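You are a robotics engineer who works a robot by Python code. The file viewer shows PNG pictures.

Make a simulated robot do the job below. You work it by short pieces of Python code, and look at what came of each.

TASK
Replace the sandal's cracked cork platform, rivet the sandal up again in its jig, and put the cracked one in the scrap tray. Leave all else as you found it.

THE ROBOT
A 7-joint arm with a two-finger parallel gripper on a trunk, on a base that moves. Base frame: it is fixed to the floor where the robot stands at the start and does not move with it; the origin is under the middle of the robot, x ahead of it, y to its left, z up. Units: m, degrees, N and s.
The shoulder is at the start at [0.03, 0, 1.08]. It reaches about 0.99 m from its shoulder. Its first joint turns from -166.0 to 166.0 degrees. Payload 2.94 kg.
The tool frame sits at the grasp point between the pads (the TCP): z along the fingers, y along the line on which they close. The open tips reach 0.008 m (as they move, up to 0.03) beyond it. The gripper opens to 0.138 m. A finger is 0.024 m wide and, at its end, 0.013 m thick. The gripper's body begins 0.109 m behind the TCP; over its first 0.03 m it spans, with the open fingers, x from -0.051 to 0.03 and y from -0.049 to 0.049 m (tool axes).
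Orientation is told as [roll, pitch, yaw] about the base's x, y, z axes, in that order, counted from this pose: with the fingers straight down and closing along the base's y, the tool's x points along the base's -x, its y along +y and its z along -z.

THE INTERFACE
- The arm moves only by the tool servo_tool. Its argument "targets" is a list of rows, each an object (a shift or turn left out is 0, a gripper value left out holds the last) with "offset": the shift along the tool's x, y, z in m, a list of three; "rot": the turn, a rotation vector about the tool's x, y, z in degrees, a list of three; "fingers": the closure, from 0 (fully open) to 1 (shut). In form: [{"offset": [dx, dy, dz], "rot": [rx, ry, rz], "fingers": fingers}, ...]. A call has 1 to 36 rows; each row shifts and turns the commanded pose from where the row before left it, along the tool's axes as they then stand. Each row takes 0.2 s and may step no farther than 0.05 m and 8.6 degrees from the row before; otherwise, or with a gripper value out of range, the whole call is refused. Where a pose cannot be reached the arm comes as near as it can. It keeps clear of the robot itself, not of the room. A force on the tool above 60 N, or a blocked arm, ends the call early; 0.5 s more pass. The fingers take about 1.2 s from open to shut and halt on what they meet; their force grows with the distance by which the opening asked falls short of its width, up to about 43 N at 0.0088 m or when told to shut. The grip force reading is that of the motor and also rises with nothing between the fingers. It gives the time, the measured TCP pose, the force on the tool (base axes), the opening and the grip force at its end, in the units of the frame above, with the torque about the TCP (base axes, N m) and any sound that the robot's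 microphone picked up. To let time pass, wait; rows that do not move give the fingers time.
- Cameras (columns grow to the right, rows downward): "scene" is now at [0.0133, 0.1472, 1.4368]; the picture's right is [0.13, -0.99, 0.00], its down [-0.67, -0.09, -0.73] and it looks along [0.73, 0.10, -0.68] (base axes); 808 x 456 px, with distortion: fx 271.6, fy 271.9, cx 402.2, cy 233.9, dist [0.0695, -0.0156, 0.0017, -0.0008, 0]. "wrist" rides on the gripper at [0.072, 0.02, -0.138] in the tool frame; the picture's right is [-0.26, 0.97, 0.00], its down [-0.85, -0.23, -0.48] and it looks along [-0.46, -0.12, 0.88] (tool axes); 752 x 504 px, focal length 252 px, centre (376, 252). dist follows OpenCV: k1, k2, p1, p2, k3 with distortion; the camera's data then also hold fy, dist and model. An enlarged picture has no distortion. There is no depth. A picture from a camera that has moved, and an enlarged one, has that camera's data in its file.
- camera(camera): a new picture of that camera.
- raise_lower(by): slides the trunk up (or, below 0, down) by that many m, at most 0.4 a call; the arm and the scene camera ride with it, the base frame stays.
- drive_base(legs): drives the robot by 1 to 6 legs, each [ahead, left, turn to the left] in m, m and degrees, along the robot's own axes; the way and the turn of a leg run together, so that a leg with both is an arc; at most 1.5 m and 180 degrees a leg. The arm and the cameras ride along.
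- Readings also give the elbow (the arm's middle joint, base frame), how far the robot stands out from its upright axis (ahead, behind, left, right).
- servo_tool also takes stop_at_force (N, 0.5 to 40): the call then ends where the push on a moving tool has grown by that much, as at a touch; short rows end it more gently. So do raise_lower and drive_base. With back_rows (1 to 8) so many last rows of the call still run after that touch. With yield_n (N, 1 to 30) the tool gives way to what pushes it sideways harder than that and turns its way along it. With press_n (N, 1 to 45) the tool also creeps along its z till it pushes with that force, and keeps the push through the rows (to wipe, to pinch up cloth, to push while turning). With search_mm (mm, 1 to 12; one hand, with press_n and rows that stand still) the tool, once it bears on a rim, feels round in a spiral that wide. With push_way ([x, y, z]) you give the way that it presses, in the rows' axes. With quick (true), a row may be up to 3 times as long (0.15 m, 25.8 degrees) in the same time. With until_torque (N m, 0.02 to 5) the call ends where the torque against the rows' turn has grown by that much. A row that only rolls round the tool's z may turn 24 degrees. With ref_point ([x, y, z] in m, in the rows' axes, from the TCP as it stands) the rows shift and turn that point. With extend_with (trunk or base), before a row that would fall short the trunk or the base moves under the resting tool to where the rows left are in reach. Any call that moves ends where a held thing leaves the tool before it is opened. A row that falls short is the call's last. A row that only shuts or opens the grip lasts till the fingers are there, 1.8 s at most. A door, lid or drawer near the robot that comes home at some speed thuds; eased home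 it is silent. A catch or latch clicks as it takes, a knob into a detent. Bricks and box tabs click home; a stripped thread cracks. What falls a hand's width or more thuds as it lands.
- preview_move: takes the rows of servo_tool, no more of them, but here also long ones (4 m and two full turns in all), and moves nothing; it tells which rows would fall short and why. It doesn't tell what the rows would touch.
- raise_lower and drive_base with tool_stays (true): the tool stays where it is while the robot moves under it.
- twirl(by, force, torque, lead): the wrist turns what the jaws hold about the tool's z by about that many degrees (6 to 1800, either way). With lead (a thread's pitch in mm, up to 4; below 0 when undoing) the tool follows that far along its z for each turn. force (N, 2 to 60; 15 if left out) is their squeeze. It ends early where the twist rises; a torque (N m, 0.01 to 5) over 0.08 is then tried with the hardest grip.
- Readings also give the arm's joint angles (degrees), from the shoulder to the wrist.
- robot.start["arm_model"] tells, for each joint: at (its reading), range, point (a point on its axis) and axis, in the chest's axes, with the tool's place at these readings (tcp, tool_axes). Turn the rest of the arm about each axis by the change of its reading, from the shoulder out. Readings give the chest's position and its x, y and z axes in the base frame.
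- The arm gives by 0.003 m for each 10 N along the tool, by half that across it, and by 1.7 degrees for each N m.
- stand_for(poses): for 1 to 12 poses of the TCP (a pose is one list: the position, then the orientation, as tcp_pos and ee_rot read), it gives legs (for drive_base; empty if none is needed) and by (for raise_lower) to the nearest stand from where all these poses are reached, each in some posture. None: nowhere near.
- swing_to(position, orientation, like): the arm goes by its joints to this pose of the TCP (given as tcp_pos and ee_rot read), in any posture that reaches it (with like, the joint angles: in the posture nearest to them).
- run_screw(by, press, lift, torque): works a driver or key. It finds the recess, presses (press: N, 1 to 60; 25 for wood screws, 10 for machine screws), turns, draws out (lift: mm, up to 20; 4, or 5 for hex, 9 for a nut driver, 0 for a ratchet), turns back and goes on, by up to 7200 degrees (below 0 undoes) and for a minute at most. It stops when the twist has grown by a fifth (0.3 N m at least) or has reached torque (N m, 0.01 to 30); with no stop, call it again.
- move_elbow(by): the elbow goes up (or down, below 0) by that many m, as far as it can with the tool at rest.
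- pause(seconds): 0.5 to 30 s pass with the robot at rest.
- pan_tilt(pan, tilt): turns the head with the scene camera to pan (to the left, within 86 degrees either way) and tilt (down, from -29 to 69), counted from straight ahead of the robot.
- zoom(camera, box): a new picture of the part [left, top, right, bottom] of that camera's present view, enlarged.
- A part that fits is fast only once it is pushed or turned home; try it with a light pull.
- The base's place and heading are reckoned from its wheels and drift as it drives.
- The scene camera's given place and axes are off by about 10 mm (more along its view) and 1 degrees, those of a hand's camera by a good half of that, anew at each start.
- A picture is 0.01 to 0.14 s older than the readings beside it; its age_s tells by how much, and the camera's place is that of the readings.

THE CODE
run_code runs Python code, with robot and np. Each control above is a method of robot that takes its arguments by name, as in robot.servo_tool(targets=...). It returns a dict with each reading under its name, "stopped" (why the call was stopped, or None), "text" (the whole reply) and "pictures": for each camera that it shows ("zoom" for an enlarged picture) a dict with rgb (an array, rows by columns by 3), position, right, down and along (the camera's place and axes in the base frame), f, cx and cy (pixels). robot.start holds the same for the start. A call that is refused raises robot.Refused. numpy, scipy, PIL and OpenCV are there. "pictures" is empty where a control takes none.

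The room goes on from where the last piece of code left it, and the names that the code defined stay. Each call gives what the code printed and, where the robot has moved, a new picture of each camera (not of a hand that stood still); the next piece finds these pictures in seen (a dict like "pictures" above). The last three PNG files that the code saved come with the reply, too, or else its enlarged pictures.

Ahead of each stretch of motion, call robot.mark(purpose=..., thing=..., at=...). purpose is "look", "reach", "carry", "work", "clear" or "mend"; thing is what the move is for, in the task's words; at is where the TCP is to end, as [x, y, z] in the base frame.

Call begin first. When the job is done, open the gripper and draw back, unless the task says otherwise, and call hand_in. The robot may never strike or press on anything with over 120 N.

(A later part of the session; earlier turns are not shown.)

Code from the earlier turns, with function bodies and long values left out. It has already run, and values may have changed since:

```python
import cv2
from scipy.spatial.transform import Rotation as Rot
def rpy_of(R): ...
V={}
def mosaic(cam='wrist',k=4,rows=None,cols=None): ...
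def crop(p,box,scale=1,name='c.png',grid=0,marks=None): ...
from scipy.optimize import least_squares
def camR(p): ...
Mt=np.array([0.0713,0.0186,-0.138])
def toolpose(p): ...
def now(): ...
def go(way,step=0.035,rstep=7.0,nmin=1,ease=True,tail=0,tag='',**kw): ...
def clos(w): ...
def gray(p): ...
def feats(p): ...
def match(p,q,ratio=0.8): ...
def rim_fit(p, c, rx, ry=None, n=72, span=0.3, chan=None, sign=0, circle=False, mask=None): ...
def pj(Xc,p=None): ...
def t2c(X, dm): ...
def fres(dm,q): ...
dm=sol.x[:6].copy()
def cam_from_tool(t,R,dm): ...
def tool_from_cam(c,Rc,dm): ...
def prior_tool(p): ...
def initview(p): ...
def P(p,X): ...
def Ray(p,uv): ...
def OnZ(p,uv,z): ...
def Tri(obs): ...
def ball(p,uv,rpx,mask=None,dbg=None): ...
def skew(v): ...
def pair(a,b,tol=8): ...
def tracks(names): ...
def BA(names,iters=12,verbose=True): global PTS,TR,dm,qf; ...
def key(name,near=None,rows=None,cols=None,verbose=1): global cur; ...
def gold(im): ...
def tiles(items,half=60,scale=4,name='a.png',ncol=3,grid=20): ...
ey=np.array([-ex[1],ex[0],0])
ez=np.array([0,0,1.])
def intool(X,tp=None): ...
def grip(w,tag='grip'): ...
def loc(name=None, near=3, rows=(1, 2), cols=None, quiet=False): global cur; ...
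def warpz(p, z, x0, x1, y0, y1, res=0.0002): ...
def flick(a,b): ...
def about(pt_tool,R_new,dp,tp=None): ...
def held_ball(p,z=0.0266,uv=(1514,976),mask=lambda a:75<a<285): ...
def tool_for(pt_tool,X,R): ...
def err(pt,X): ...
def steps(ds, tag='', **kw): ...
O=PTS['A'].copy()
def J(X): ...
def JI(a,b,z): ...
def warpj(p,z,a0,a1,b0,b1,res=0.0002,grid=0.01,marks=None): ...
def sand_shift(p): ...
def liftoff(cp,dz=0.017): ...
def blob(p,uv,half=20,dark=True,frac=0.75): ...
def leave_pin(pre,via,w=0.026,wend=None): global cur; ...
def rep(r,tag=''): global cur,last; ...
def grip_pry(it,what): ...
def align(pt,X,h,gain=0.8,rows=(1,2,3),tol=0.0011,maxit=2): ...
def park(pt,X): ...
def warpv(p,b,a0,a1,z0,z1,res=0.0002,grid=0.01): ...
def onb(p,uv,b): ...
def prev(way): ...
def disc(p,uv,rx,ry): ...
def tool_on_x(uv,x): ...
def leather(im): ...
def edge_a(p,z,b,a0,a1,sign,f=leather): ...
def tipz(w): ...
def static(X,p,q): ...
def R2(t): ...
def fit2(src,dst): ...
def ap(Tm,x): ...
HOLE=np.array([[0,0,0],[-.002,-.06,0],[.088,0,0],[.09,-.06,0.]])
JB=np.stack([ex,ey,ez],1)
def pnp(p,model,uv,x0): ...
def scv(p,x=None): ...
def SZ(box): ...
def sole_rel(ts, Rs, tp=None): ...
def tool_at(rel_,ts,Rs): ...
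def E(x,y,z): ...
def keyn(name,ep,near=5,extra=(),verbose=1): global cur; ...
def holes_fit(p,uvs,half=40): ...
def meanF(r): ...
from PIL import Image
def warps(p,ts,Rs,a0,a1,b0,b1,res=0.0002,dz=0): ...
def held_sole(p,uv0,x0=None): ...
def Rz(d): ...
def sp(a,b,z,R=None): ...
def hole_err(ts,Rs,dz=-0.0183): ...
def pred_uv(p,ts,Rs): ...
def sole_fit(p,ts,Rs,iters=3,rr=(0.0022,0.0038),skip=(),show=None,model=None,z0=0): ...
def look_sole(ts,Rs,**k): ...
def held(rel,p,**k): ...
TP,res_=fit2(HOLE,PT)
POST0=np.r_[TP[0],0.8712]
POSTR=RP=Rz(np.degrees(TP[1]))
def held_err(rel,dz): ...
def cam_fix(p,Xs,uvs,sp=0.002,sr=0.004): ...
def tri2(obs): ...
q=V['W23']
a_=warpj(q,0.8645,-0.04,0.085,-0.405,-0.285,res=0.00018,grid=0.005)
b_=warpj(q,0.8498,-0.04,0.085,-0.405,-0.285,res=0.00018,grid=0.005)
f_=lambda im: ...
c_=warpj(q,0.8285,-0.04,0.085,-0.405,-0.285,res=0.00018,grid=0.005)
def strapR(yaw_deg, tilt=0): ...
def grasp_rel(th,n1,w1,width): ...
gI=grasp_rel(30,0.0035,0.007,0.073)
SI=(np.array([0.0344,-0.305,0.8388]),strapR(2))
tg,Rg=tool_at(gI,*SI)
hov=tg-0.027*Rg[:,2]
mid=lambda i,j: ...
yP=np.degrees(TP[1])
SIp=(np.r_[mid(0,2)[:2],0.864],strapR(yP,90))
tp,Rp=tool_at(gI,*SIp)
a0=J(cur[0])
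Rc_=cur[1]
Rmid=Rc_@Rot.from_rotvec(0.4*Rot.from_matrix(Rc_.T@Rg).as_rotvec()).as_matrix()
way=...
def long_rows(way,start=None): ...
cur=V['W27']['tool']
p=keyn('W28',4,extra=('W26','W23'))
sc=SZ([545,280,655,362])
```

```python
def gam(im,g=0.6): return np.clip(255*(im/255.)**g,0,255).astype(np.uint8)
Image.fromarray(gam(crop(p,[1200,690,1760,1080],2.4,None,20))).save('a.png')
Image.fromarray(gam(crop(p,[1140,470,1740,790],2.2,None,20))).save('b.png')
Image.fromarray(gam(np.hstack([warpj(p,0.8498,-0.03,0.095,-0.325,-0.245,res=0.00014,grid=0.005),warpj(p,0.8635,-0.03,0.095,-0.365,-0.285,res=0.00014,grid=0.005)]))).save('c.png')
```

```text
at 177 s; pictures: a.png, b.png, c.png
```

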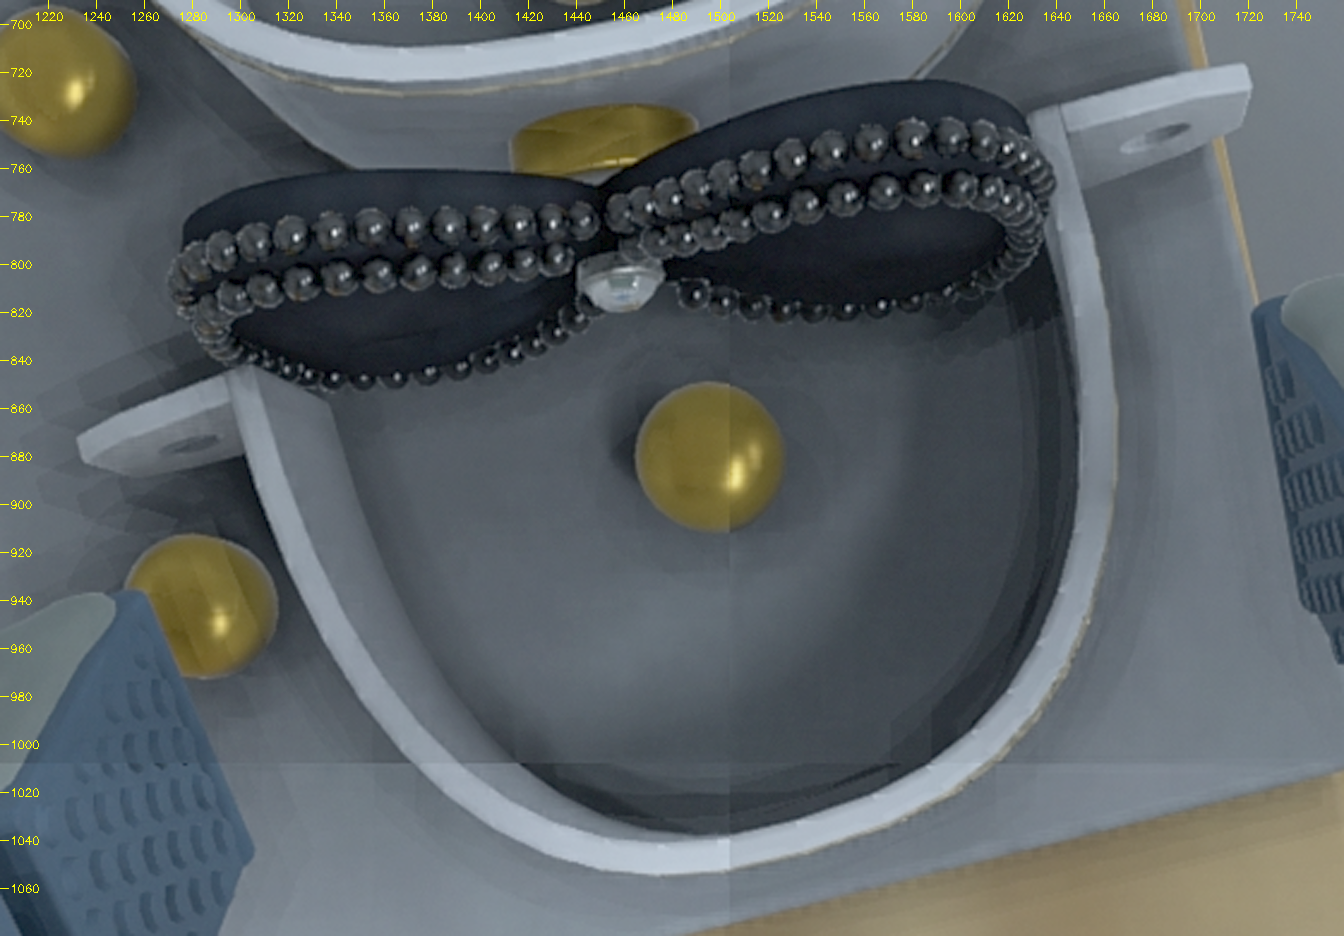

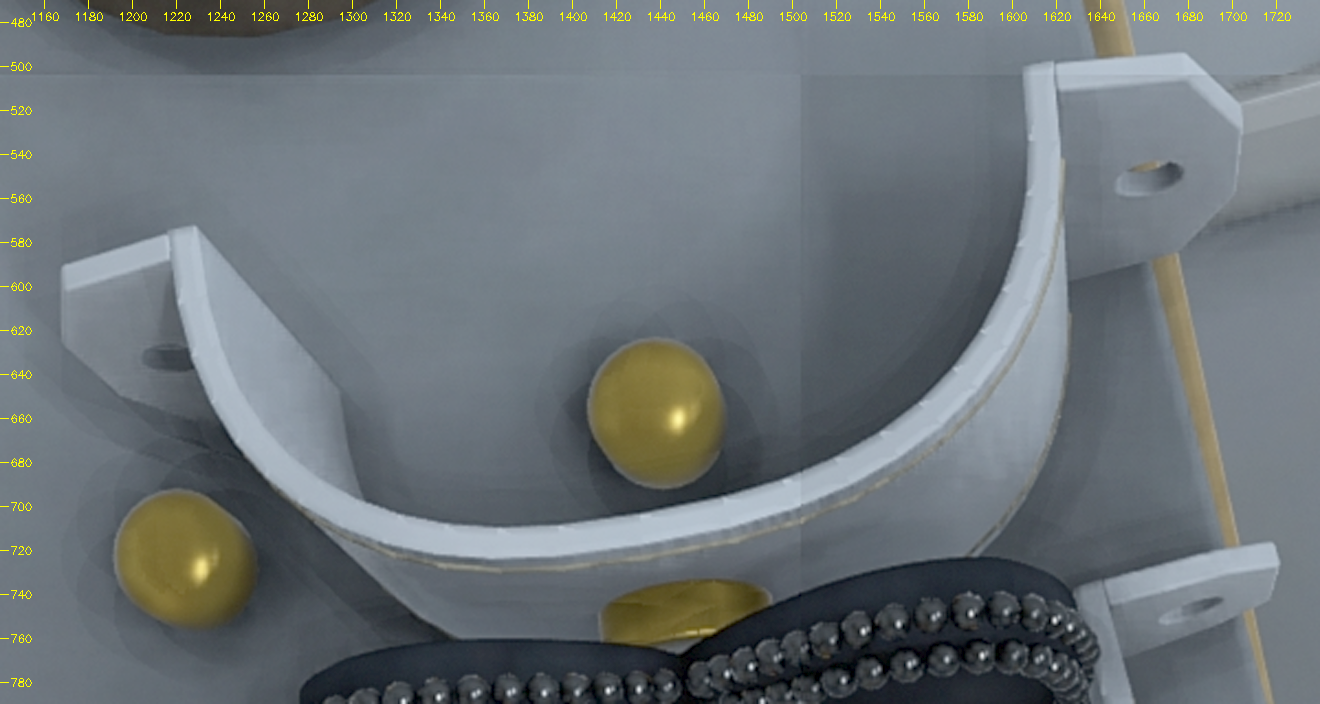

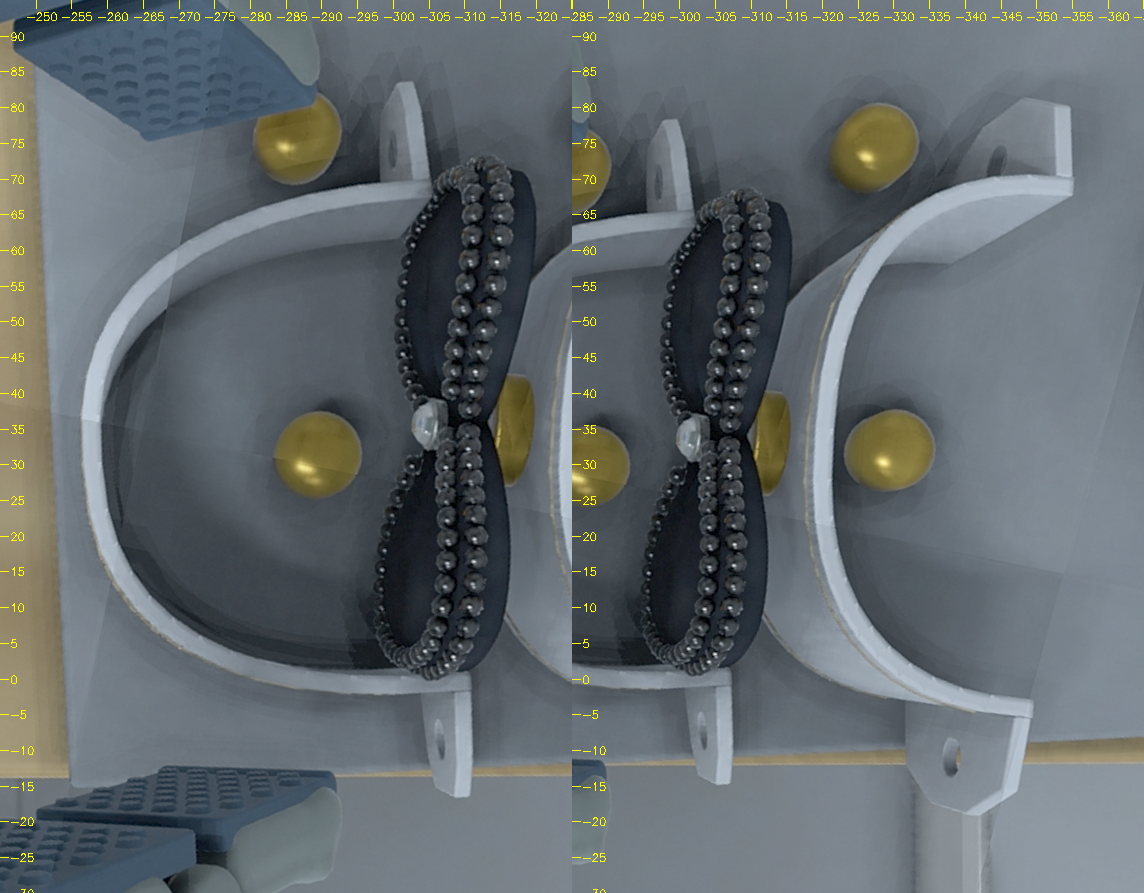

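```python
def sup(A,H,m,ph):   # super-ellipse arch, ph 0..pi
    c,s_=np.cos(ph),np.sin(ph);return np.stack([A*np.sign(c)*abs(c)**(2/m),H*abs(s_)**(2/m)],-1)
def arch(A,H,m,N=60):
    ph=np.linspace(0,np.pi,2001);Q=sup(A,H,m,ph);L=np.r_[0,np.cumsum(np.linalg.norm(np.diff(Q,axis=0),axis=1))];s_=np.linspace(0.03,0.97,N)*L[-1]
    return np.c_[np.interp(s_,L,Q[:,0]),np.interp(s_,L,Q[:,1])]
def toW(X,S): return (X@S[1].T+S[0])@JB.T+O
def edge_search(p,uv,nrm,span=4,sign=0):
    g=p.get('gray')
    if g is None: g=p['gray']=cv2.GaussianBlur(np.log(p['rgb'].astype(np.float32).mean(2)+8),(0,0),0.8)
    s_=np.linspace(-span,span,int(span*8)+1);Q=(uv[:,None]+s_[None,:,None]*nrm[:,None]).astype(np.float32)
    v=cv2.remap(g,Q[...,0]-.5,Q[...,1]-.5,cv2.INTER_LINEAR);d=cv2.blur(np.gradient(v,axis=1),(3,1))*4
    d=d*np.reshape(sign,(-1,1)) if np.any(sign) else abs(d);j=d.argmax(1)
    return uv+s_[j][:,None]*nrm,d[np.arange(len(j)),j],(j>1)&(j<len(s_)-2)
def curves(M):
    # list of (name, points in strap frame); rim of the upper edge (w=+W/2)
    W=M['W']/2;t=M['t'];out=[]
    o=arch(M['A'],M['H'],M['m']);i=arch(M['A']-M['tb'],M['H']-M['tb'],M['mi'])
    out.append(('outer',np.c_[o,np.full(len(o),W)]));out.append(('inner',np.c_[i,np.full(len(i),W)]))
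    an=np.linspace(0,2*np.pi,24,endpoint=False)
    for sg,nm in((1,'hf'),(-1,'hn')): out.append((nm,np.c_[sg*M['hu']+M['r']*np.cos(an),np.full(24,t),M['r']*np.sin(an)]))
    for sg,nm in((1,'tf'),(-1,'tn')):
        k=np.linspace(0.1,0.9,10);u=sg*(M['A']+k*(M['u1']-M['A']));w=W+k*(M['w1']-W)
        out.append((nm+'0',np.c_[u,0*u,w]));out.append((nm+'1',np.c_[u,0*u+t,w]))
    return out
def overlay(p,S,M,box,scale,name,extra=None):
    mk=[u for _,X in curves(M) for u in P(p,toW(X,S))]+(extra or [])
    Image.fromarray(gam(crop(p,box,scale,None,20,marks=mk))).save(name)
MI=dict(W=0.022,t=0.0023,tb=0.0024,A=0.036,H=0.0507,m=2.4,mi=2.4,hu=0.044,r=0.00287,u1=0.047,w1=0.0095)
for z_ in (0.836,0.8388,0.842):
    a1,a2=J(OnZ(p,(1681,747.5),z_)),J(OnZ(p,(1281,875),z_));print(z_,a1,a2,np.linalg.norm(a1-a2))
SI=(np.array([0.0343,-0.308,0.8388]),strapR(4.5))
overlay(p,SI,MI,[1200,690,1760,1080],2.4,'a.png')
for uv in [(1284,942),(1495,880),(1224,723),(1438,657)]:
    c,an_,e=ball(p,uv,31);print(np.round(J(OnZ(p,c,0.8318))*1000,1),an_,e)
```

```text
0.836 [-0.00960934 -0.30989723  0.836     ] [ 0.07828684 -0.30283082  0.836     ] 0.08817977382286181
0.8388 [-0.0093625  -0.30921825  0.8388    ] [ 0.07735199 -0.30224684  0.8388    ] 0.08699427202082498
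0.842 [-0.00908039 -0.30844227  0.842     ] [ 0.0762836  -0.30157944  0.842     ] 0.08563941281849725
[  82.2 -289.   831.8] 0.028213043444932594 1.0793037159342074
[  33.3 -292.   831.8] 0.02937538032775927 0.23244592019894483
[  85.6 -338.9  831.8] 0.027691088105646244 0.445413475947964
[  35.9 -341.7  831.8] 0.028163471356426894 0.5012384093727267
at 177 s; pictures: a.png
```

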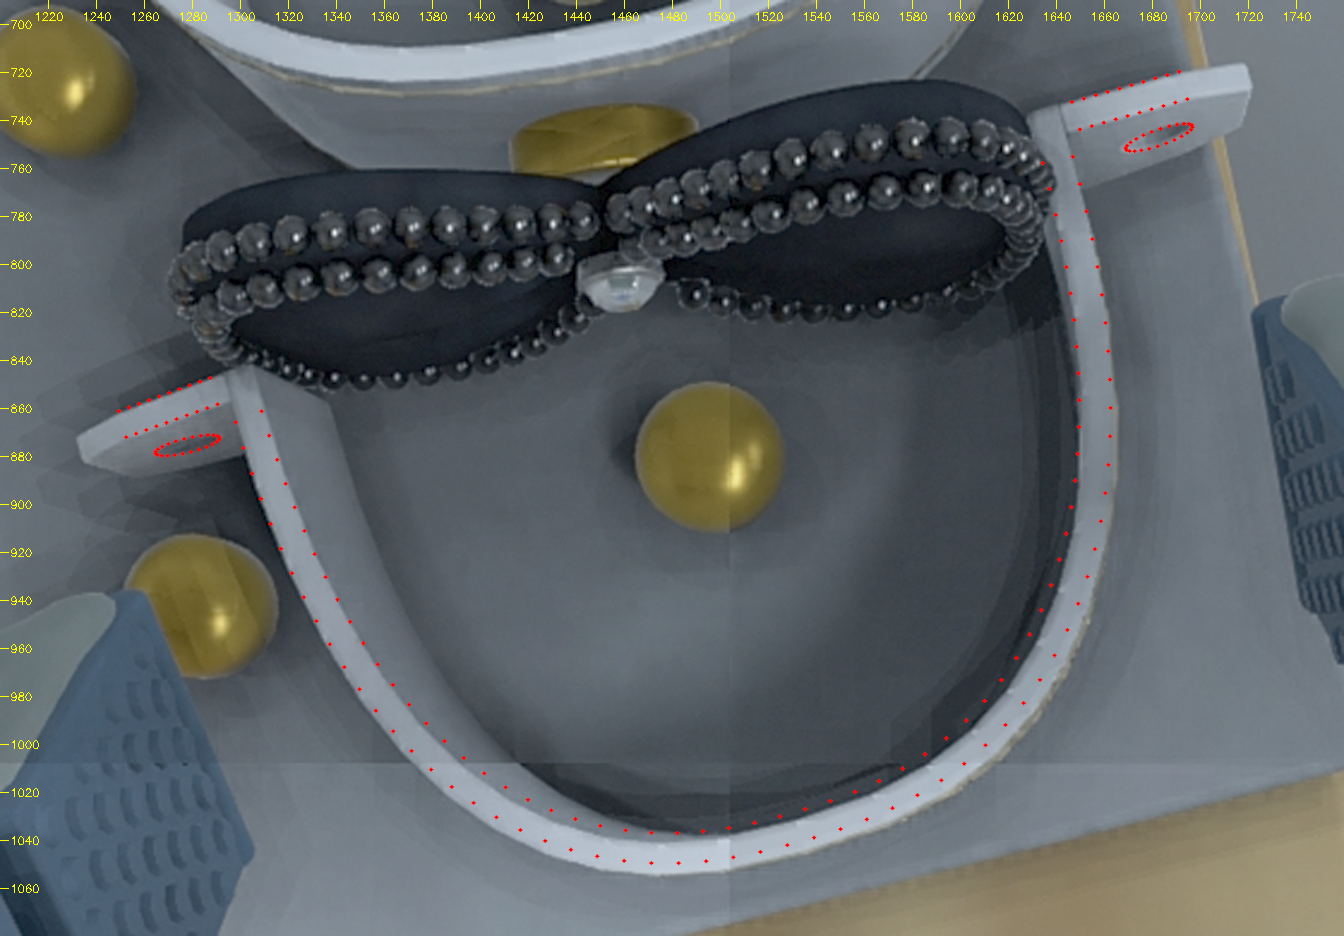

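```python
def fit_strap(p,S,M,free=(),pose=(0,1,2,3,4,5),use=('outer','inner','tf0','tn0'),keep=None,spans=(7,4,2.5,2.5),prior=(0.003,0.03),verbose=True):
    M=dict(M);S0=(S[0].copy(),S[1].copy());x=np.r_[np.zeros(6),[M[k] for k in free]];idx=list(pose)+list(range(6,len(x)))
    def unpack(y):
        xx=x.copy();xx[idx]=y;Mm=dict(M);Mm.update(dict(zip(free,xx[6:])));return (S0[0]+S0[1]@xx[:3],S0[1]@Rot.from_rotvec(xx[3:6]).as_matrix()),Mm,xx
    def proj(S_,Mm):
        U=[];N=[];SG=[];XX=[]
        for nm,X in curves(Mm):
            if nm not in use: continue
            uv=P(p,toW(X,S_));tg_=np.gradient(uv,axis=0);n_=np.c_[tg_[:,1],-tg_[:,0]];n_/=np.linalg.norm(n_,axis=1)[:,None]
            # make the normal point into the bright rim
            if nm in('outer','inner'):
                cc=P(p,toW(np.array([0,0.01,X[0,2]]),S_));n_*=np.sign(((cc-uv)*n_).sum(1))[:,None]*(1 if nm=='outer' else -1)
            elif nm[0]=='t':
                o=P(p,toW(X+[0,0.001*(1 if nm[2]=='0' else -1),0],S_));n_*=np.sign(((o-uv)*n_).sum(1))[:,None]
            else: n_*=np.sign(((uv-uv.mean(0))*n_).sum(1))[:,None]
            U.append(uv);N.append(n_);XX.append(X)
        return np.vstack(U),np.vstack(N),np.vstack(XX)
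    y=x[idx]
    for sp_ in spans:
        S_,Mm,_=unpack(y);U,N,XX=proj(S_,Mm);E_,g,ok=edge_search(p,U,N,sp_,1);ok&=g>0.03
        if keep: ok&=keep(XX,U)
        def f(y):
            S_,Mm,xx=unpack(y);U2,_,_=proj(S_,Mm);return np.r_[(((U2-E_)*N).sum(1))[ok]/0.3,xx[:3]/prior[0],xx[3:6]/prior[1]]
        s_=least_squares(f,y,loss='cauchy',f_scale=1.0,x_scale=np.maximum(abs(y),1e-3));y=s_.x
    S_,Mm,xx=unpack(y);t,R=tool_from_cam(p['c'],p['Rc'],dm);rel=sole_rel(*S_,(t,R))
    sd=np.sqrt(np.diag(np.linalg.pinv(s_.jac.T@s_.jac)))
    if verbose: print('strap',np.round(S_[0]*1000,2),np.round(Rot.from_matrix(S_[1]).as_euler('xyz',degrees=True),2),'n',ok.sum(),'med px',round(float(np.median(abs(s_.fun[:-6]))*0.3),2),{k:round(float(Mm[k]),5) for k in free},'sd',np.round(sd[:len(pose)]*1000,2),'| tool in strap',np.round(rel[0]*1000,2),np.round(Rot.from_matrix(rel[1]).as_euler('xyz',degrees=True),2))
    return S_,Mm,rel,list(E_[ok])
SI=(np.array([0.0343,-0.3078,0.8381]),strapR(4.5));MI['H']=0.0515
SI,MI,rel,Ee=fit_strap(p,SI,MI,free=('A','H','m','mi','tb','w1'),pose=(0,1,5),keep=lambda X,U:(X[:,1]>0.012)|(abs(X[:,0])>0.037)|((X[:,0]>0)&(X[:,1]>0.004)))
overlay(p,SI,MI,[1200,690,1760,1080],2.4,'a.png')
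CAP={'P1':np.array([0.0333,-0.2922]),'P2':np.array([0.0359,-0.3421]),'P3':np.array([0.0832,-0.2895]),'P4':np.array([0.0858,-0.3393])}
print('P3 in strap',np.round(SI[1].T@(np.r_[CAP['P3'],0.831]-SI[0])*1000,1))
```

```text
strap [  34.37 -308.23  838.1 ] [0.   0.   4.54] n 129 med px 0.23 {'A': 0.03614, 'H': 0.05181, 'm': 2.47824, 'mi': 2.50651, 'tb': 0.00268, 'w1': 0.00874} sd [0.02 0.03 0.46] | tool in strap [-0.55 44.33 49.09] [-179.87  -30.19  -92.89]
P3 in strap [50.2 14.8 -7.1]
at 177 s; pictures: a.png
```

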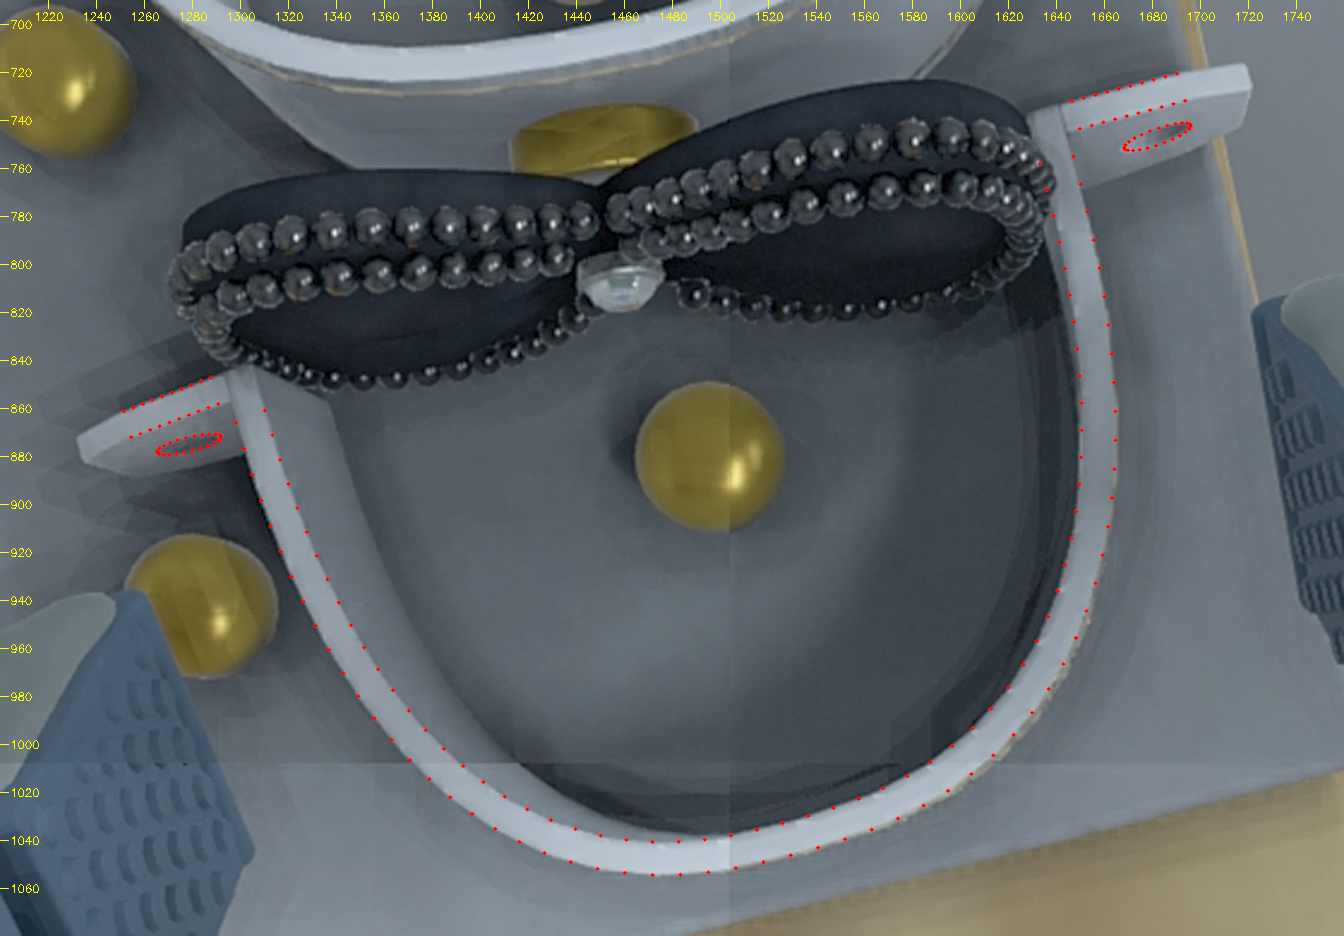

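```python
gI=grasp_rel(30,0.004,0.0055,0.0723);print(gI[0])
tg,Rg=tool_at(gI,*SI)
r=go([(tg-0.018*Rg[:,2],Rg,clos(0.081)),(tg-0.005*Rg[:,2],Rg,None)],step=0.01,rstep=2,tag='in',stop_at_force=3)
def look_strap(S,M,keep,pose=(0,1,2,5),**k):
    p=mosaic(rows=(0,1,2),cols=(1,2));initview(p);V['tmp']=p
    return (p,)+fit_strap(p,S,M,pose=pose,keep=keep,**k)
keepI=lambda X,U:(X[:,1]>0.012)|(abs(X[:,0])>0.037)|((X[:,0]>0)&(X[:,1]>0.004))
p,S2,_,rel,Ee=look_strap(SI,MI,keepI,spans=(9,5,3,2.5))
overlay(p,S2,MI,[1180,720,1840,1160],2,'a.png')
sc=SZ([560,300,640,360]); Image.fromarray(sc['rgb']).save('b.png')
```

```text
[0.         0.0285814  0.02407624]
in t 178.2 pos [ 0.654  -0.218   0.8688] rpy [ -0.17  29.59 100.72] F [0.2, -0.1, -0.2] M [-0.02, 0.01, -0.01] w 0.0806 g 0.1 q [18.4, 23.5, 7.2, 128.4, -62.0, 35.9, -52.5] stop  ['stops so far: 1, the hardest at 68 N']
strap [  34.77 -308.79  838.93] [0.   0.   4.48] n 126 med px 0.25 {} sd [0.02 0.01 0.06 0.43] | tool in strap [ 0.91 32.07 29.49] [-179.91  -29.6   -90.02]
at 178 s; pictures: scene, wrist, a.png, b.png
```

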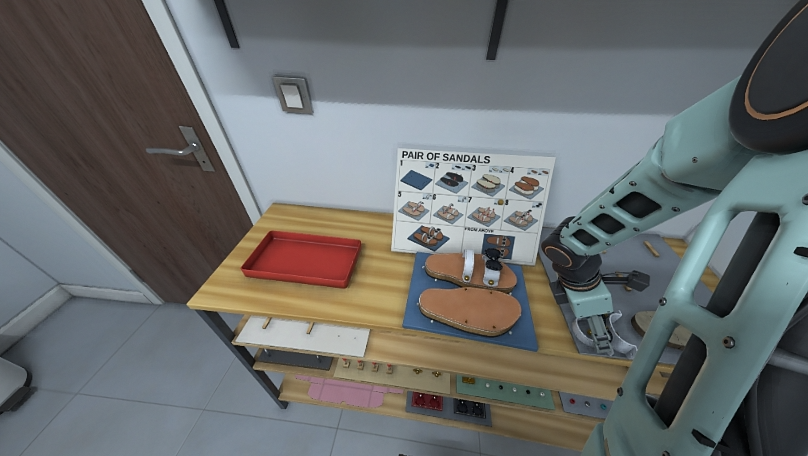

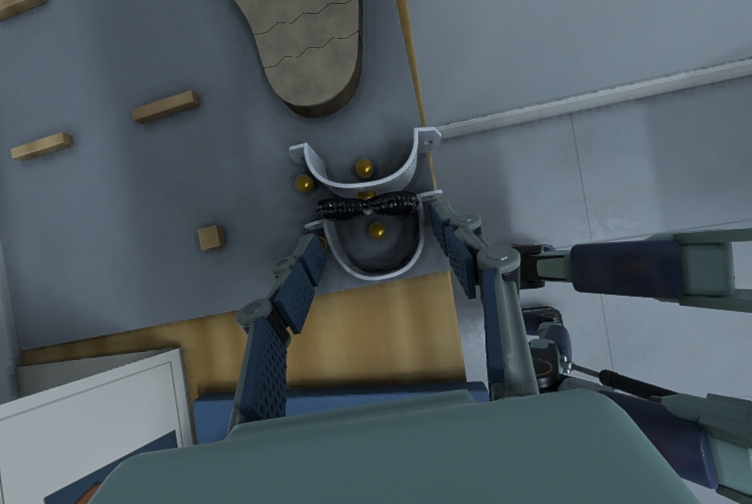

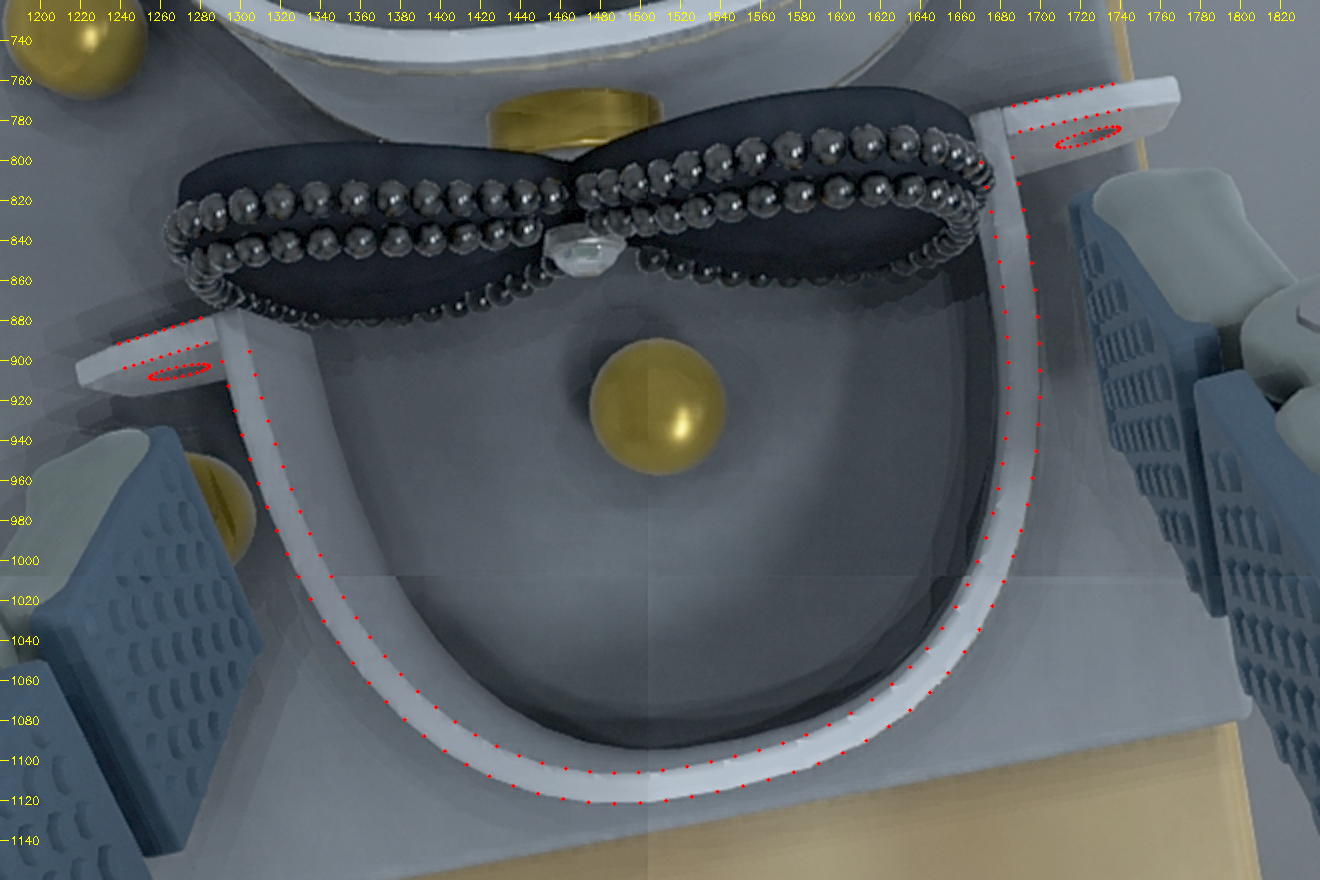

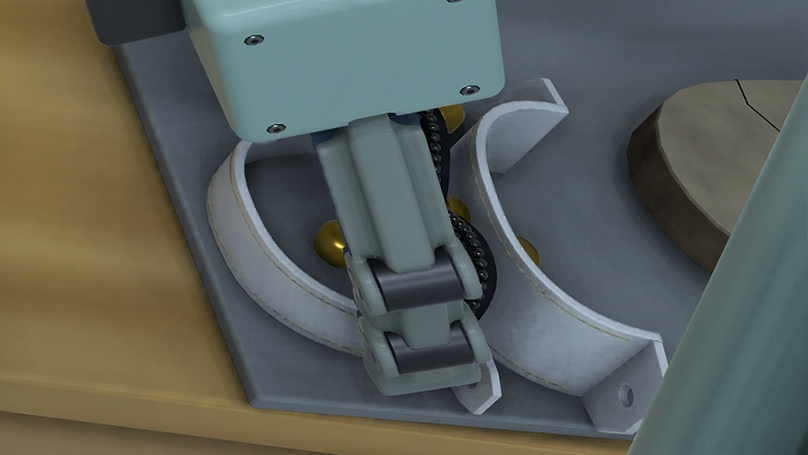

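```python
d=JB@S2[1]@(gI[0]-rel[0])
r=steps([d*0.5,d*0.3,d*0.2],tag='in',stop_at_force=3)
p,S2,_,rel,Ee=look_strap(S2,MI,keepI,spans=(9,5,3,2.5))
if np.all(abs(rel[0]-gI[0])<0.0015):
    r=grip(0.0655)
    p,S2,_,rel,Ee=look_strap(S2,MI,keepI,spans=(7,5,3,2.5))
overlay(p,S2,MI,[1180,720,1840,1160],2,'a.png')
sc=SZ([560,300,640,360]); Image.fromarray(sc['rgb']).save('b.png')
```

```text
in t 179.3 pos [ 0.6534 -0.2191  0.863 ] rpy [ -0.26  29.64 100.7 ] F [0.0, 0.4, 0.1] M [-0.01, 0.0, 0.0] w 0.0806 g 0.0 q [18.2, 24.3, 6.6, 128.5, -63.3, 35.2, -51.4] stop  ['stops so far: 1, the hardest at 68 N']
strap [  34.75 -308.7   837.67] [0.   0.   4.46] n 131 med px 0.25 {} sd [0.02 0.01 0.05 0.45] | tool in strap [-2.000e-02  2.962e+01  2.401e+01] [-179.87  -29.62  -90.02]
grip t 180.1 pos [ 0.6535 -0.2189  0.8633] rpy [ -0.23  29.66 100.71] F [1.1, 0.4, 0.7] M [0.0, 0.04, -0.03] w 0.0722 g 25.2 q [18.2, 24.3, 6.6, 128.4, -63.2, 35.2, -51.5] stop  ['mean force: [0.07, 0.21, 0.98]', 'stops so far: 1, the hardest at 68 N']
strap [  34.87 -308.82  837.66] [0.   0.   4.18] n 117 med px 0.29 {} sd [0.02 0.01 0.06 0.42] | tool in strap [-0.09 29.84 24.33] [-179.88  -29.63  -89.73]
at 180 s; pictures: scene, wrist, a.png, b.png
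```

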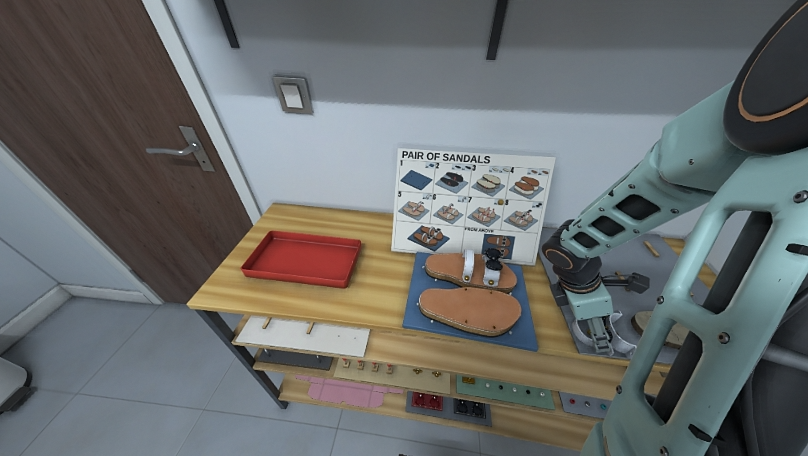

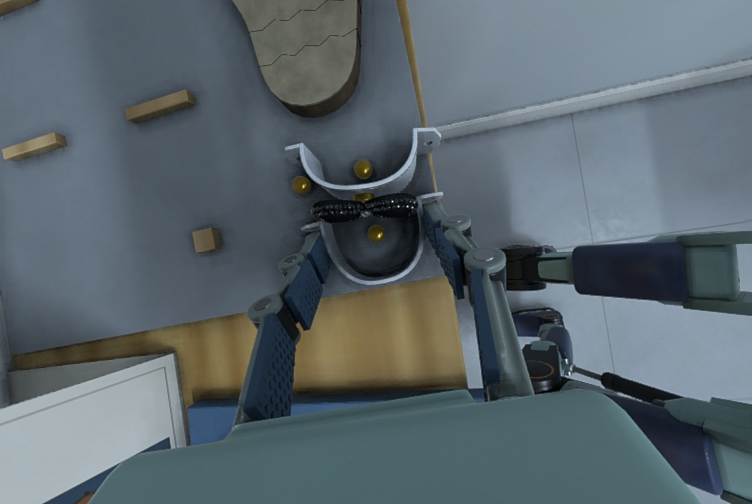

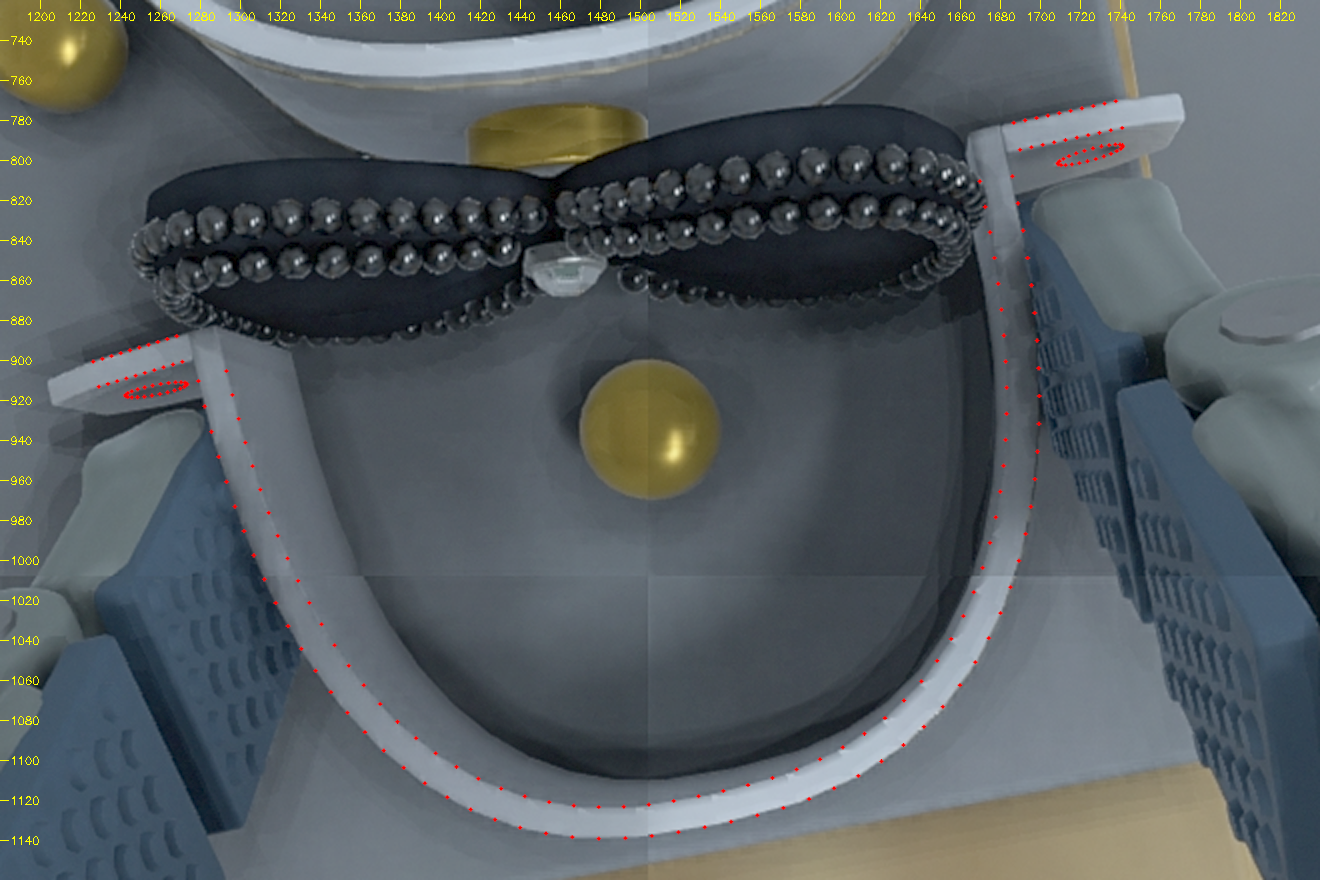

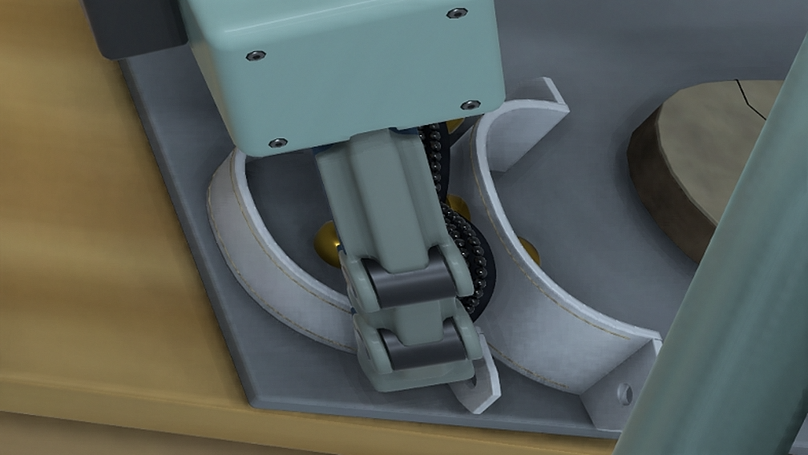

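```python
relS=rel;Sg=(S2[0].copy(),S2[1].copy())
robot.mark(purpose='carry',thing='instep strap',at=tool_at(relS,*SIp)[0].tolist())
nW=JB@Sg[1][:,1]
r=steps([0.002*nW+0.002*ez,0.002*nW+0.005*ez,0.004*nW+0.008*ez,0.006*nW+0.015*ez,0.004*nW+0.015*ez],tag='lift',stop_at_force=6)
def held_strap(relS,M,p,**k):
    t,R=tool_from_cam(p['c'],p['Rc'],dm);Rs=(JB.T@R)@relS[1].T;ts=J(t)-Rs@relS[0]
    return fit_strap(p,(ts,Rs),M,**k)
p=keyn('W29',4,extra=('W28',))
S2,_,rel,Ee=held_strap(relS,MI,p,pose=(0,1,2,3,5),keep=lambda X,U:(X[:,1]>0.0),spans=(5,3,2.5))
overlay(p,S2,MI,[1180,720,1840,1160],2,'a.png')
sc=SZ([545,280,655,362]); Image.fromarray(sc['rgb']).save('b.png')
```

```text
lift t 182.5 pos [ 0.6484 -0.2028  0.9081] rpy [-1.0000e-01  2.9640e+01  1.0085e+02] F [-0.4, -0.2, -0.6] M [0.0, 0.02, 0.03] w 0.0722 g 25.3 q [18.9, 17.3, 10.0, 128.5, -54.4, 40.2, -59.6] stop  ['stops so far: 1, the hardest at 68 N']
W29 tool [ 0.6495 -0.2018  0.908 ] [-6.000e-02  2.966e+01  1.009e+02] -prior mm [-0.04 -0.29  0.46] inl 180 / 253 med 0.35
dm [ 3.09  2.52 -0.5 ] [ 0.354 -0.813  0.058] sd [0.16 0.08 0.35 0.38 0.44 0.44]
strap [  32.08 -291.75  883.64] [-3.61  0.04  3.73] n 87 med px 0.56 {} sd [ 0.06  0.05  0.22 13.02  5.07] | tool in strap [-0.41 28.46 26.22] [-179.84  -26.05  -89.18]
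at 183 s; pictures: scene, wrist, a.png, b.png
```

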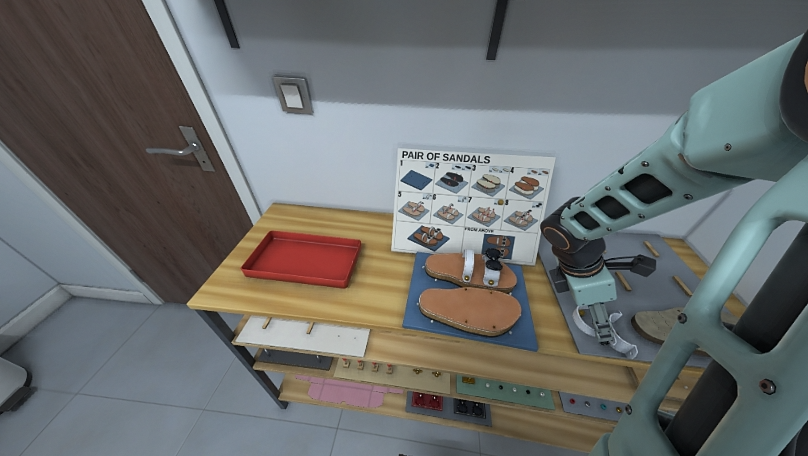

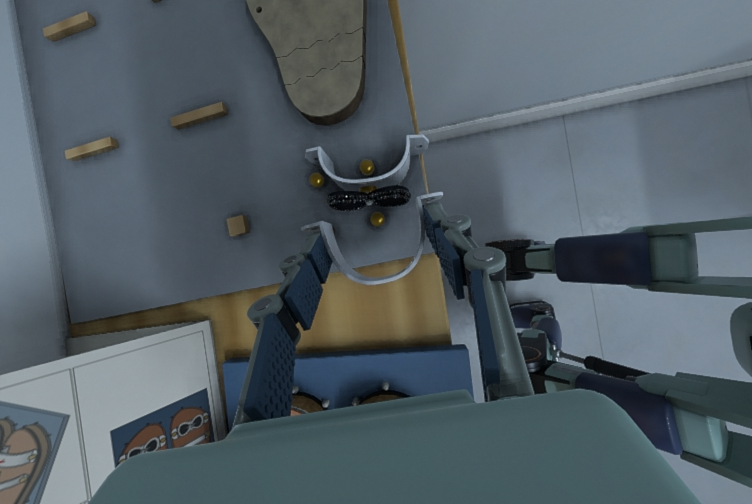

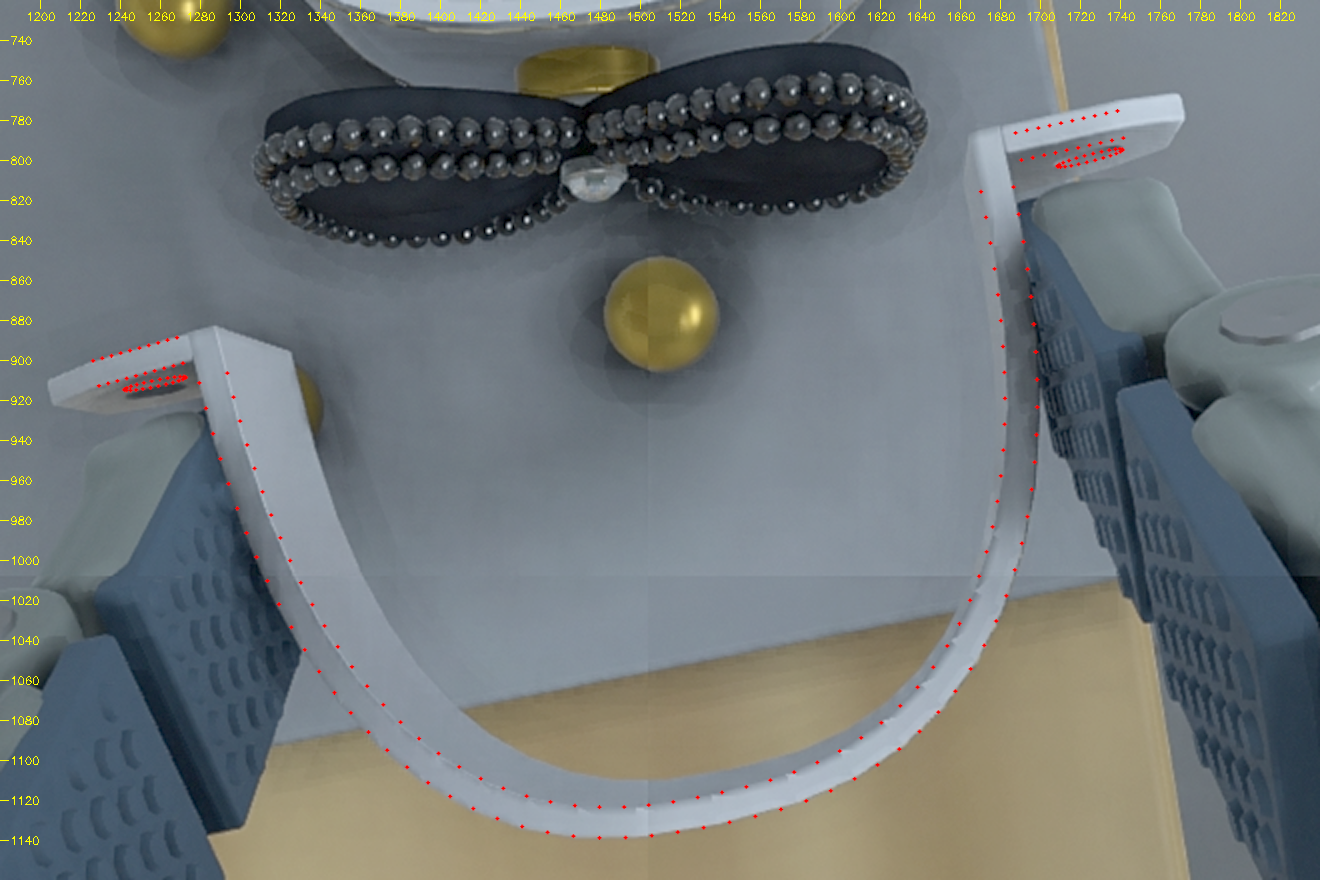

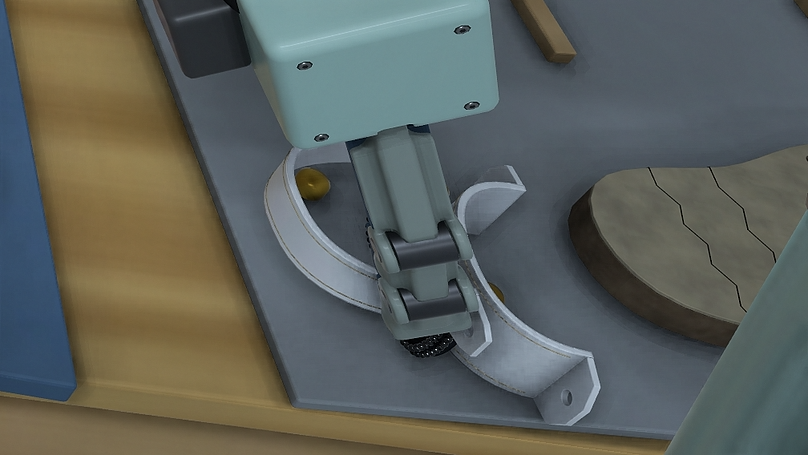

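```python
def st(a,b,z,yw,tilt,rel_=None):
    t,R=tool_at(rel_ or relS,np.array([a,b,z]),strapR(yw,tilt));return (t,R,None)
mI=mid(0,2)
way=[st(0.033,-0.26,0.905,3,12),st(0.034,-0.18,0.925,1,40),st(0.036,-0.08,0.925,-1,72),st(mI[0],mI[1]-0.012,0.905,yP,90),st(mI[0],mI[1],0.89,yP,90),st(mI[0],mI[1],0.879,yP,90)]
prev(way)
for w_ in way: print(np.round(J(w_[0])*1000),np.round(J(w_[0]+w_[1]@Mt)*1000))
r=go(way,step=0.028,rstep=6.5,tag='carry')
p=keyn('W30',4,extra=('W27','W25','W22'))
crop(p,[0,0,3008,2016],0.45,'a.png',200)
sc=SZ([420,240,580,345]); Image.fromarray(sc['rgb']).save('b.png')
```

```text
every row is in reach
[  32. -236.  935.] [  14. -263. 1088.]
[  34. -173.  963.] [  17. -268. 1086.]
[ 36. -94. 961.] [  14. -239. 1015.]
[ 37. -45. 935.] [  13. -200.  941.]
[ 37. -33. 920.] [  13. -188.  926.]
[ 37. -33. 909.] [  13. -188.  915.]
carry t 186.1 pos [0.6302 0.0259 0.9034] rpy [ -0.76 -60.43  94.89] F [0.7, 0.0, 0.6] M [0.0, 0.03, 0.02] w 0.0722 g 25.2 q [53.6, 41.4, 29.4, 118.5, 39.9, 60.9, -145.7] stop  ['stops so far: 1, the hardest at 68 N']
W30 tool [0.6309 0.0262 0.9037] [ -0.73 -60.42  94.8 ] -prior mm [-0.34  0.28 -0.79] inl 40 / 49 med 0.47
dm [ 3.14  2.54 -0.57] [ 0.363 -0.819  0.057] sd [0.15 0.08 0.31 0.37 0.44 0.43]
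at 186 s; pictures: scene, wrist, a.png, b.png
```

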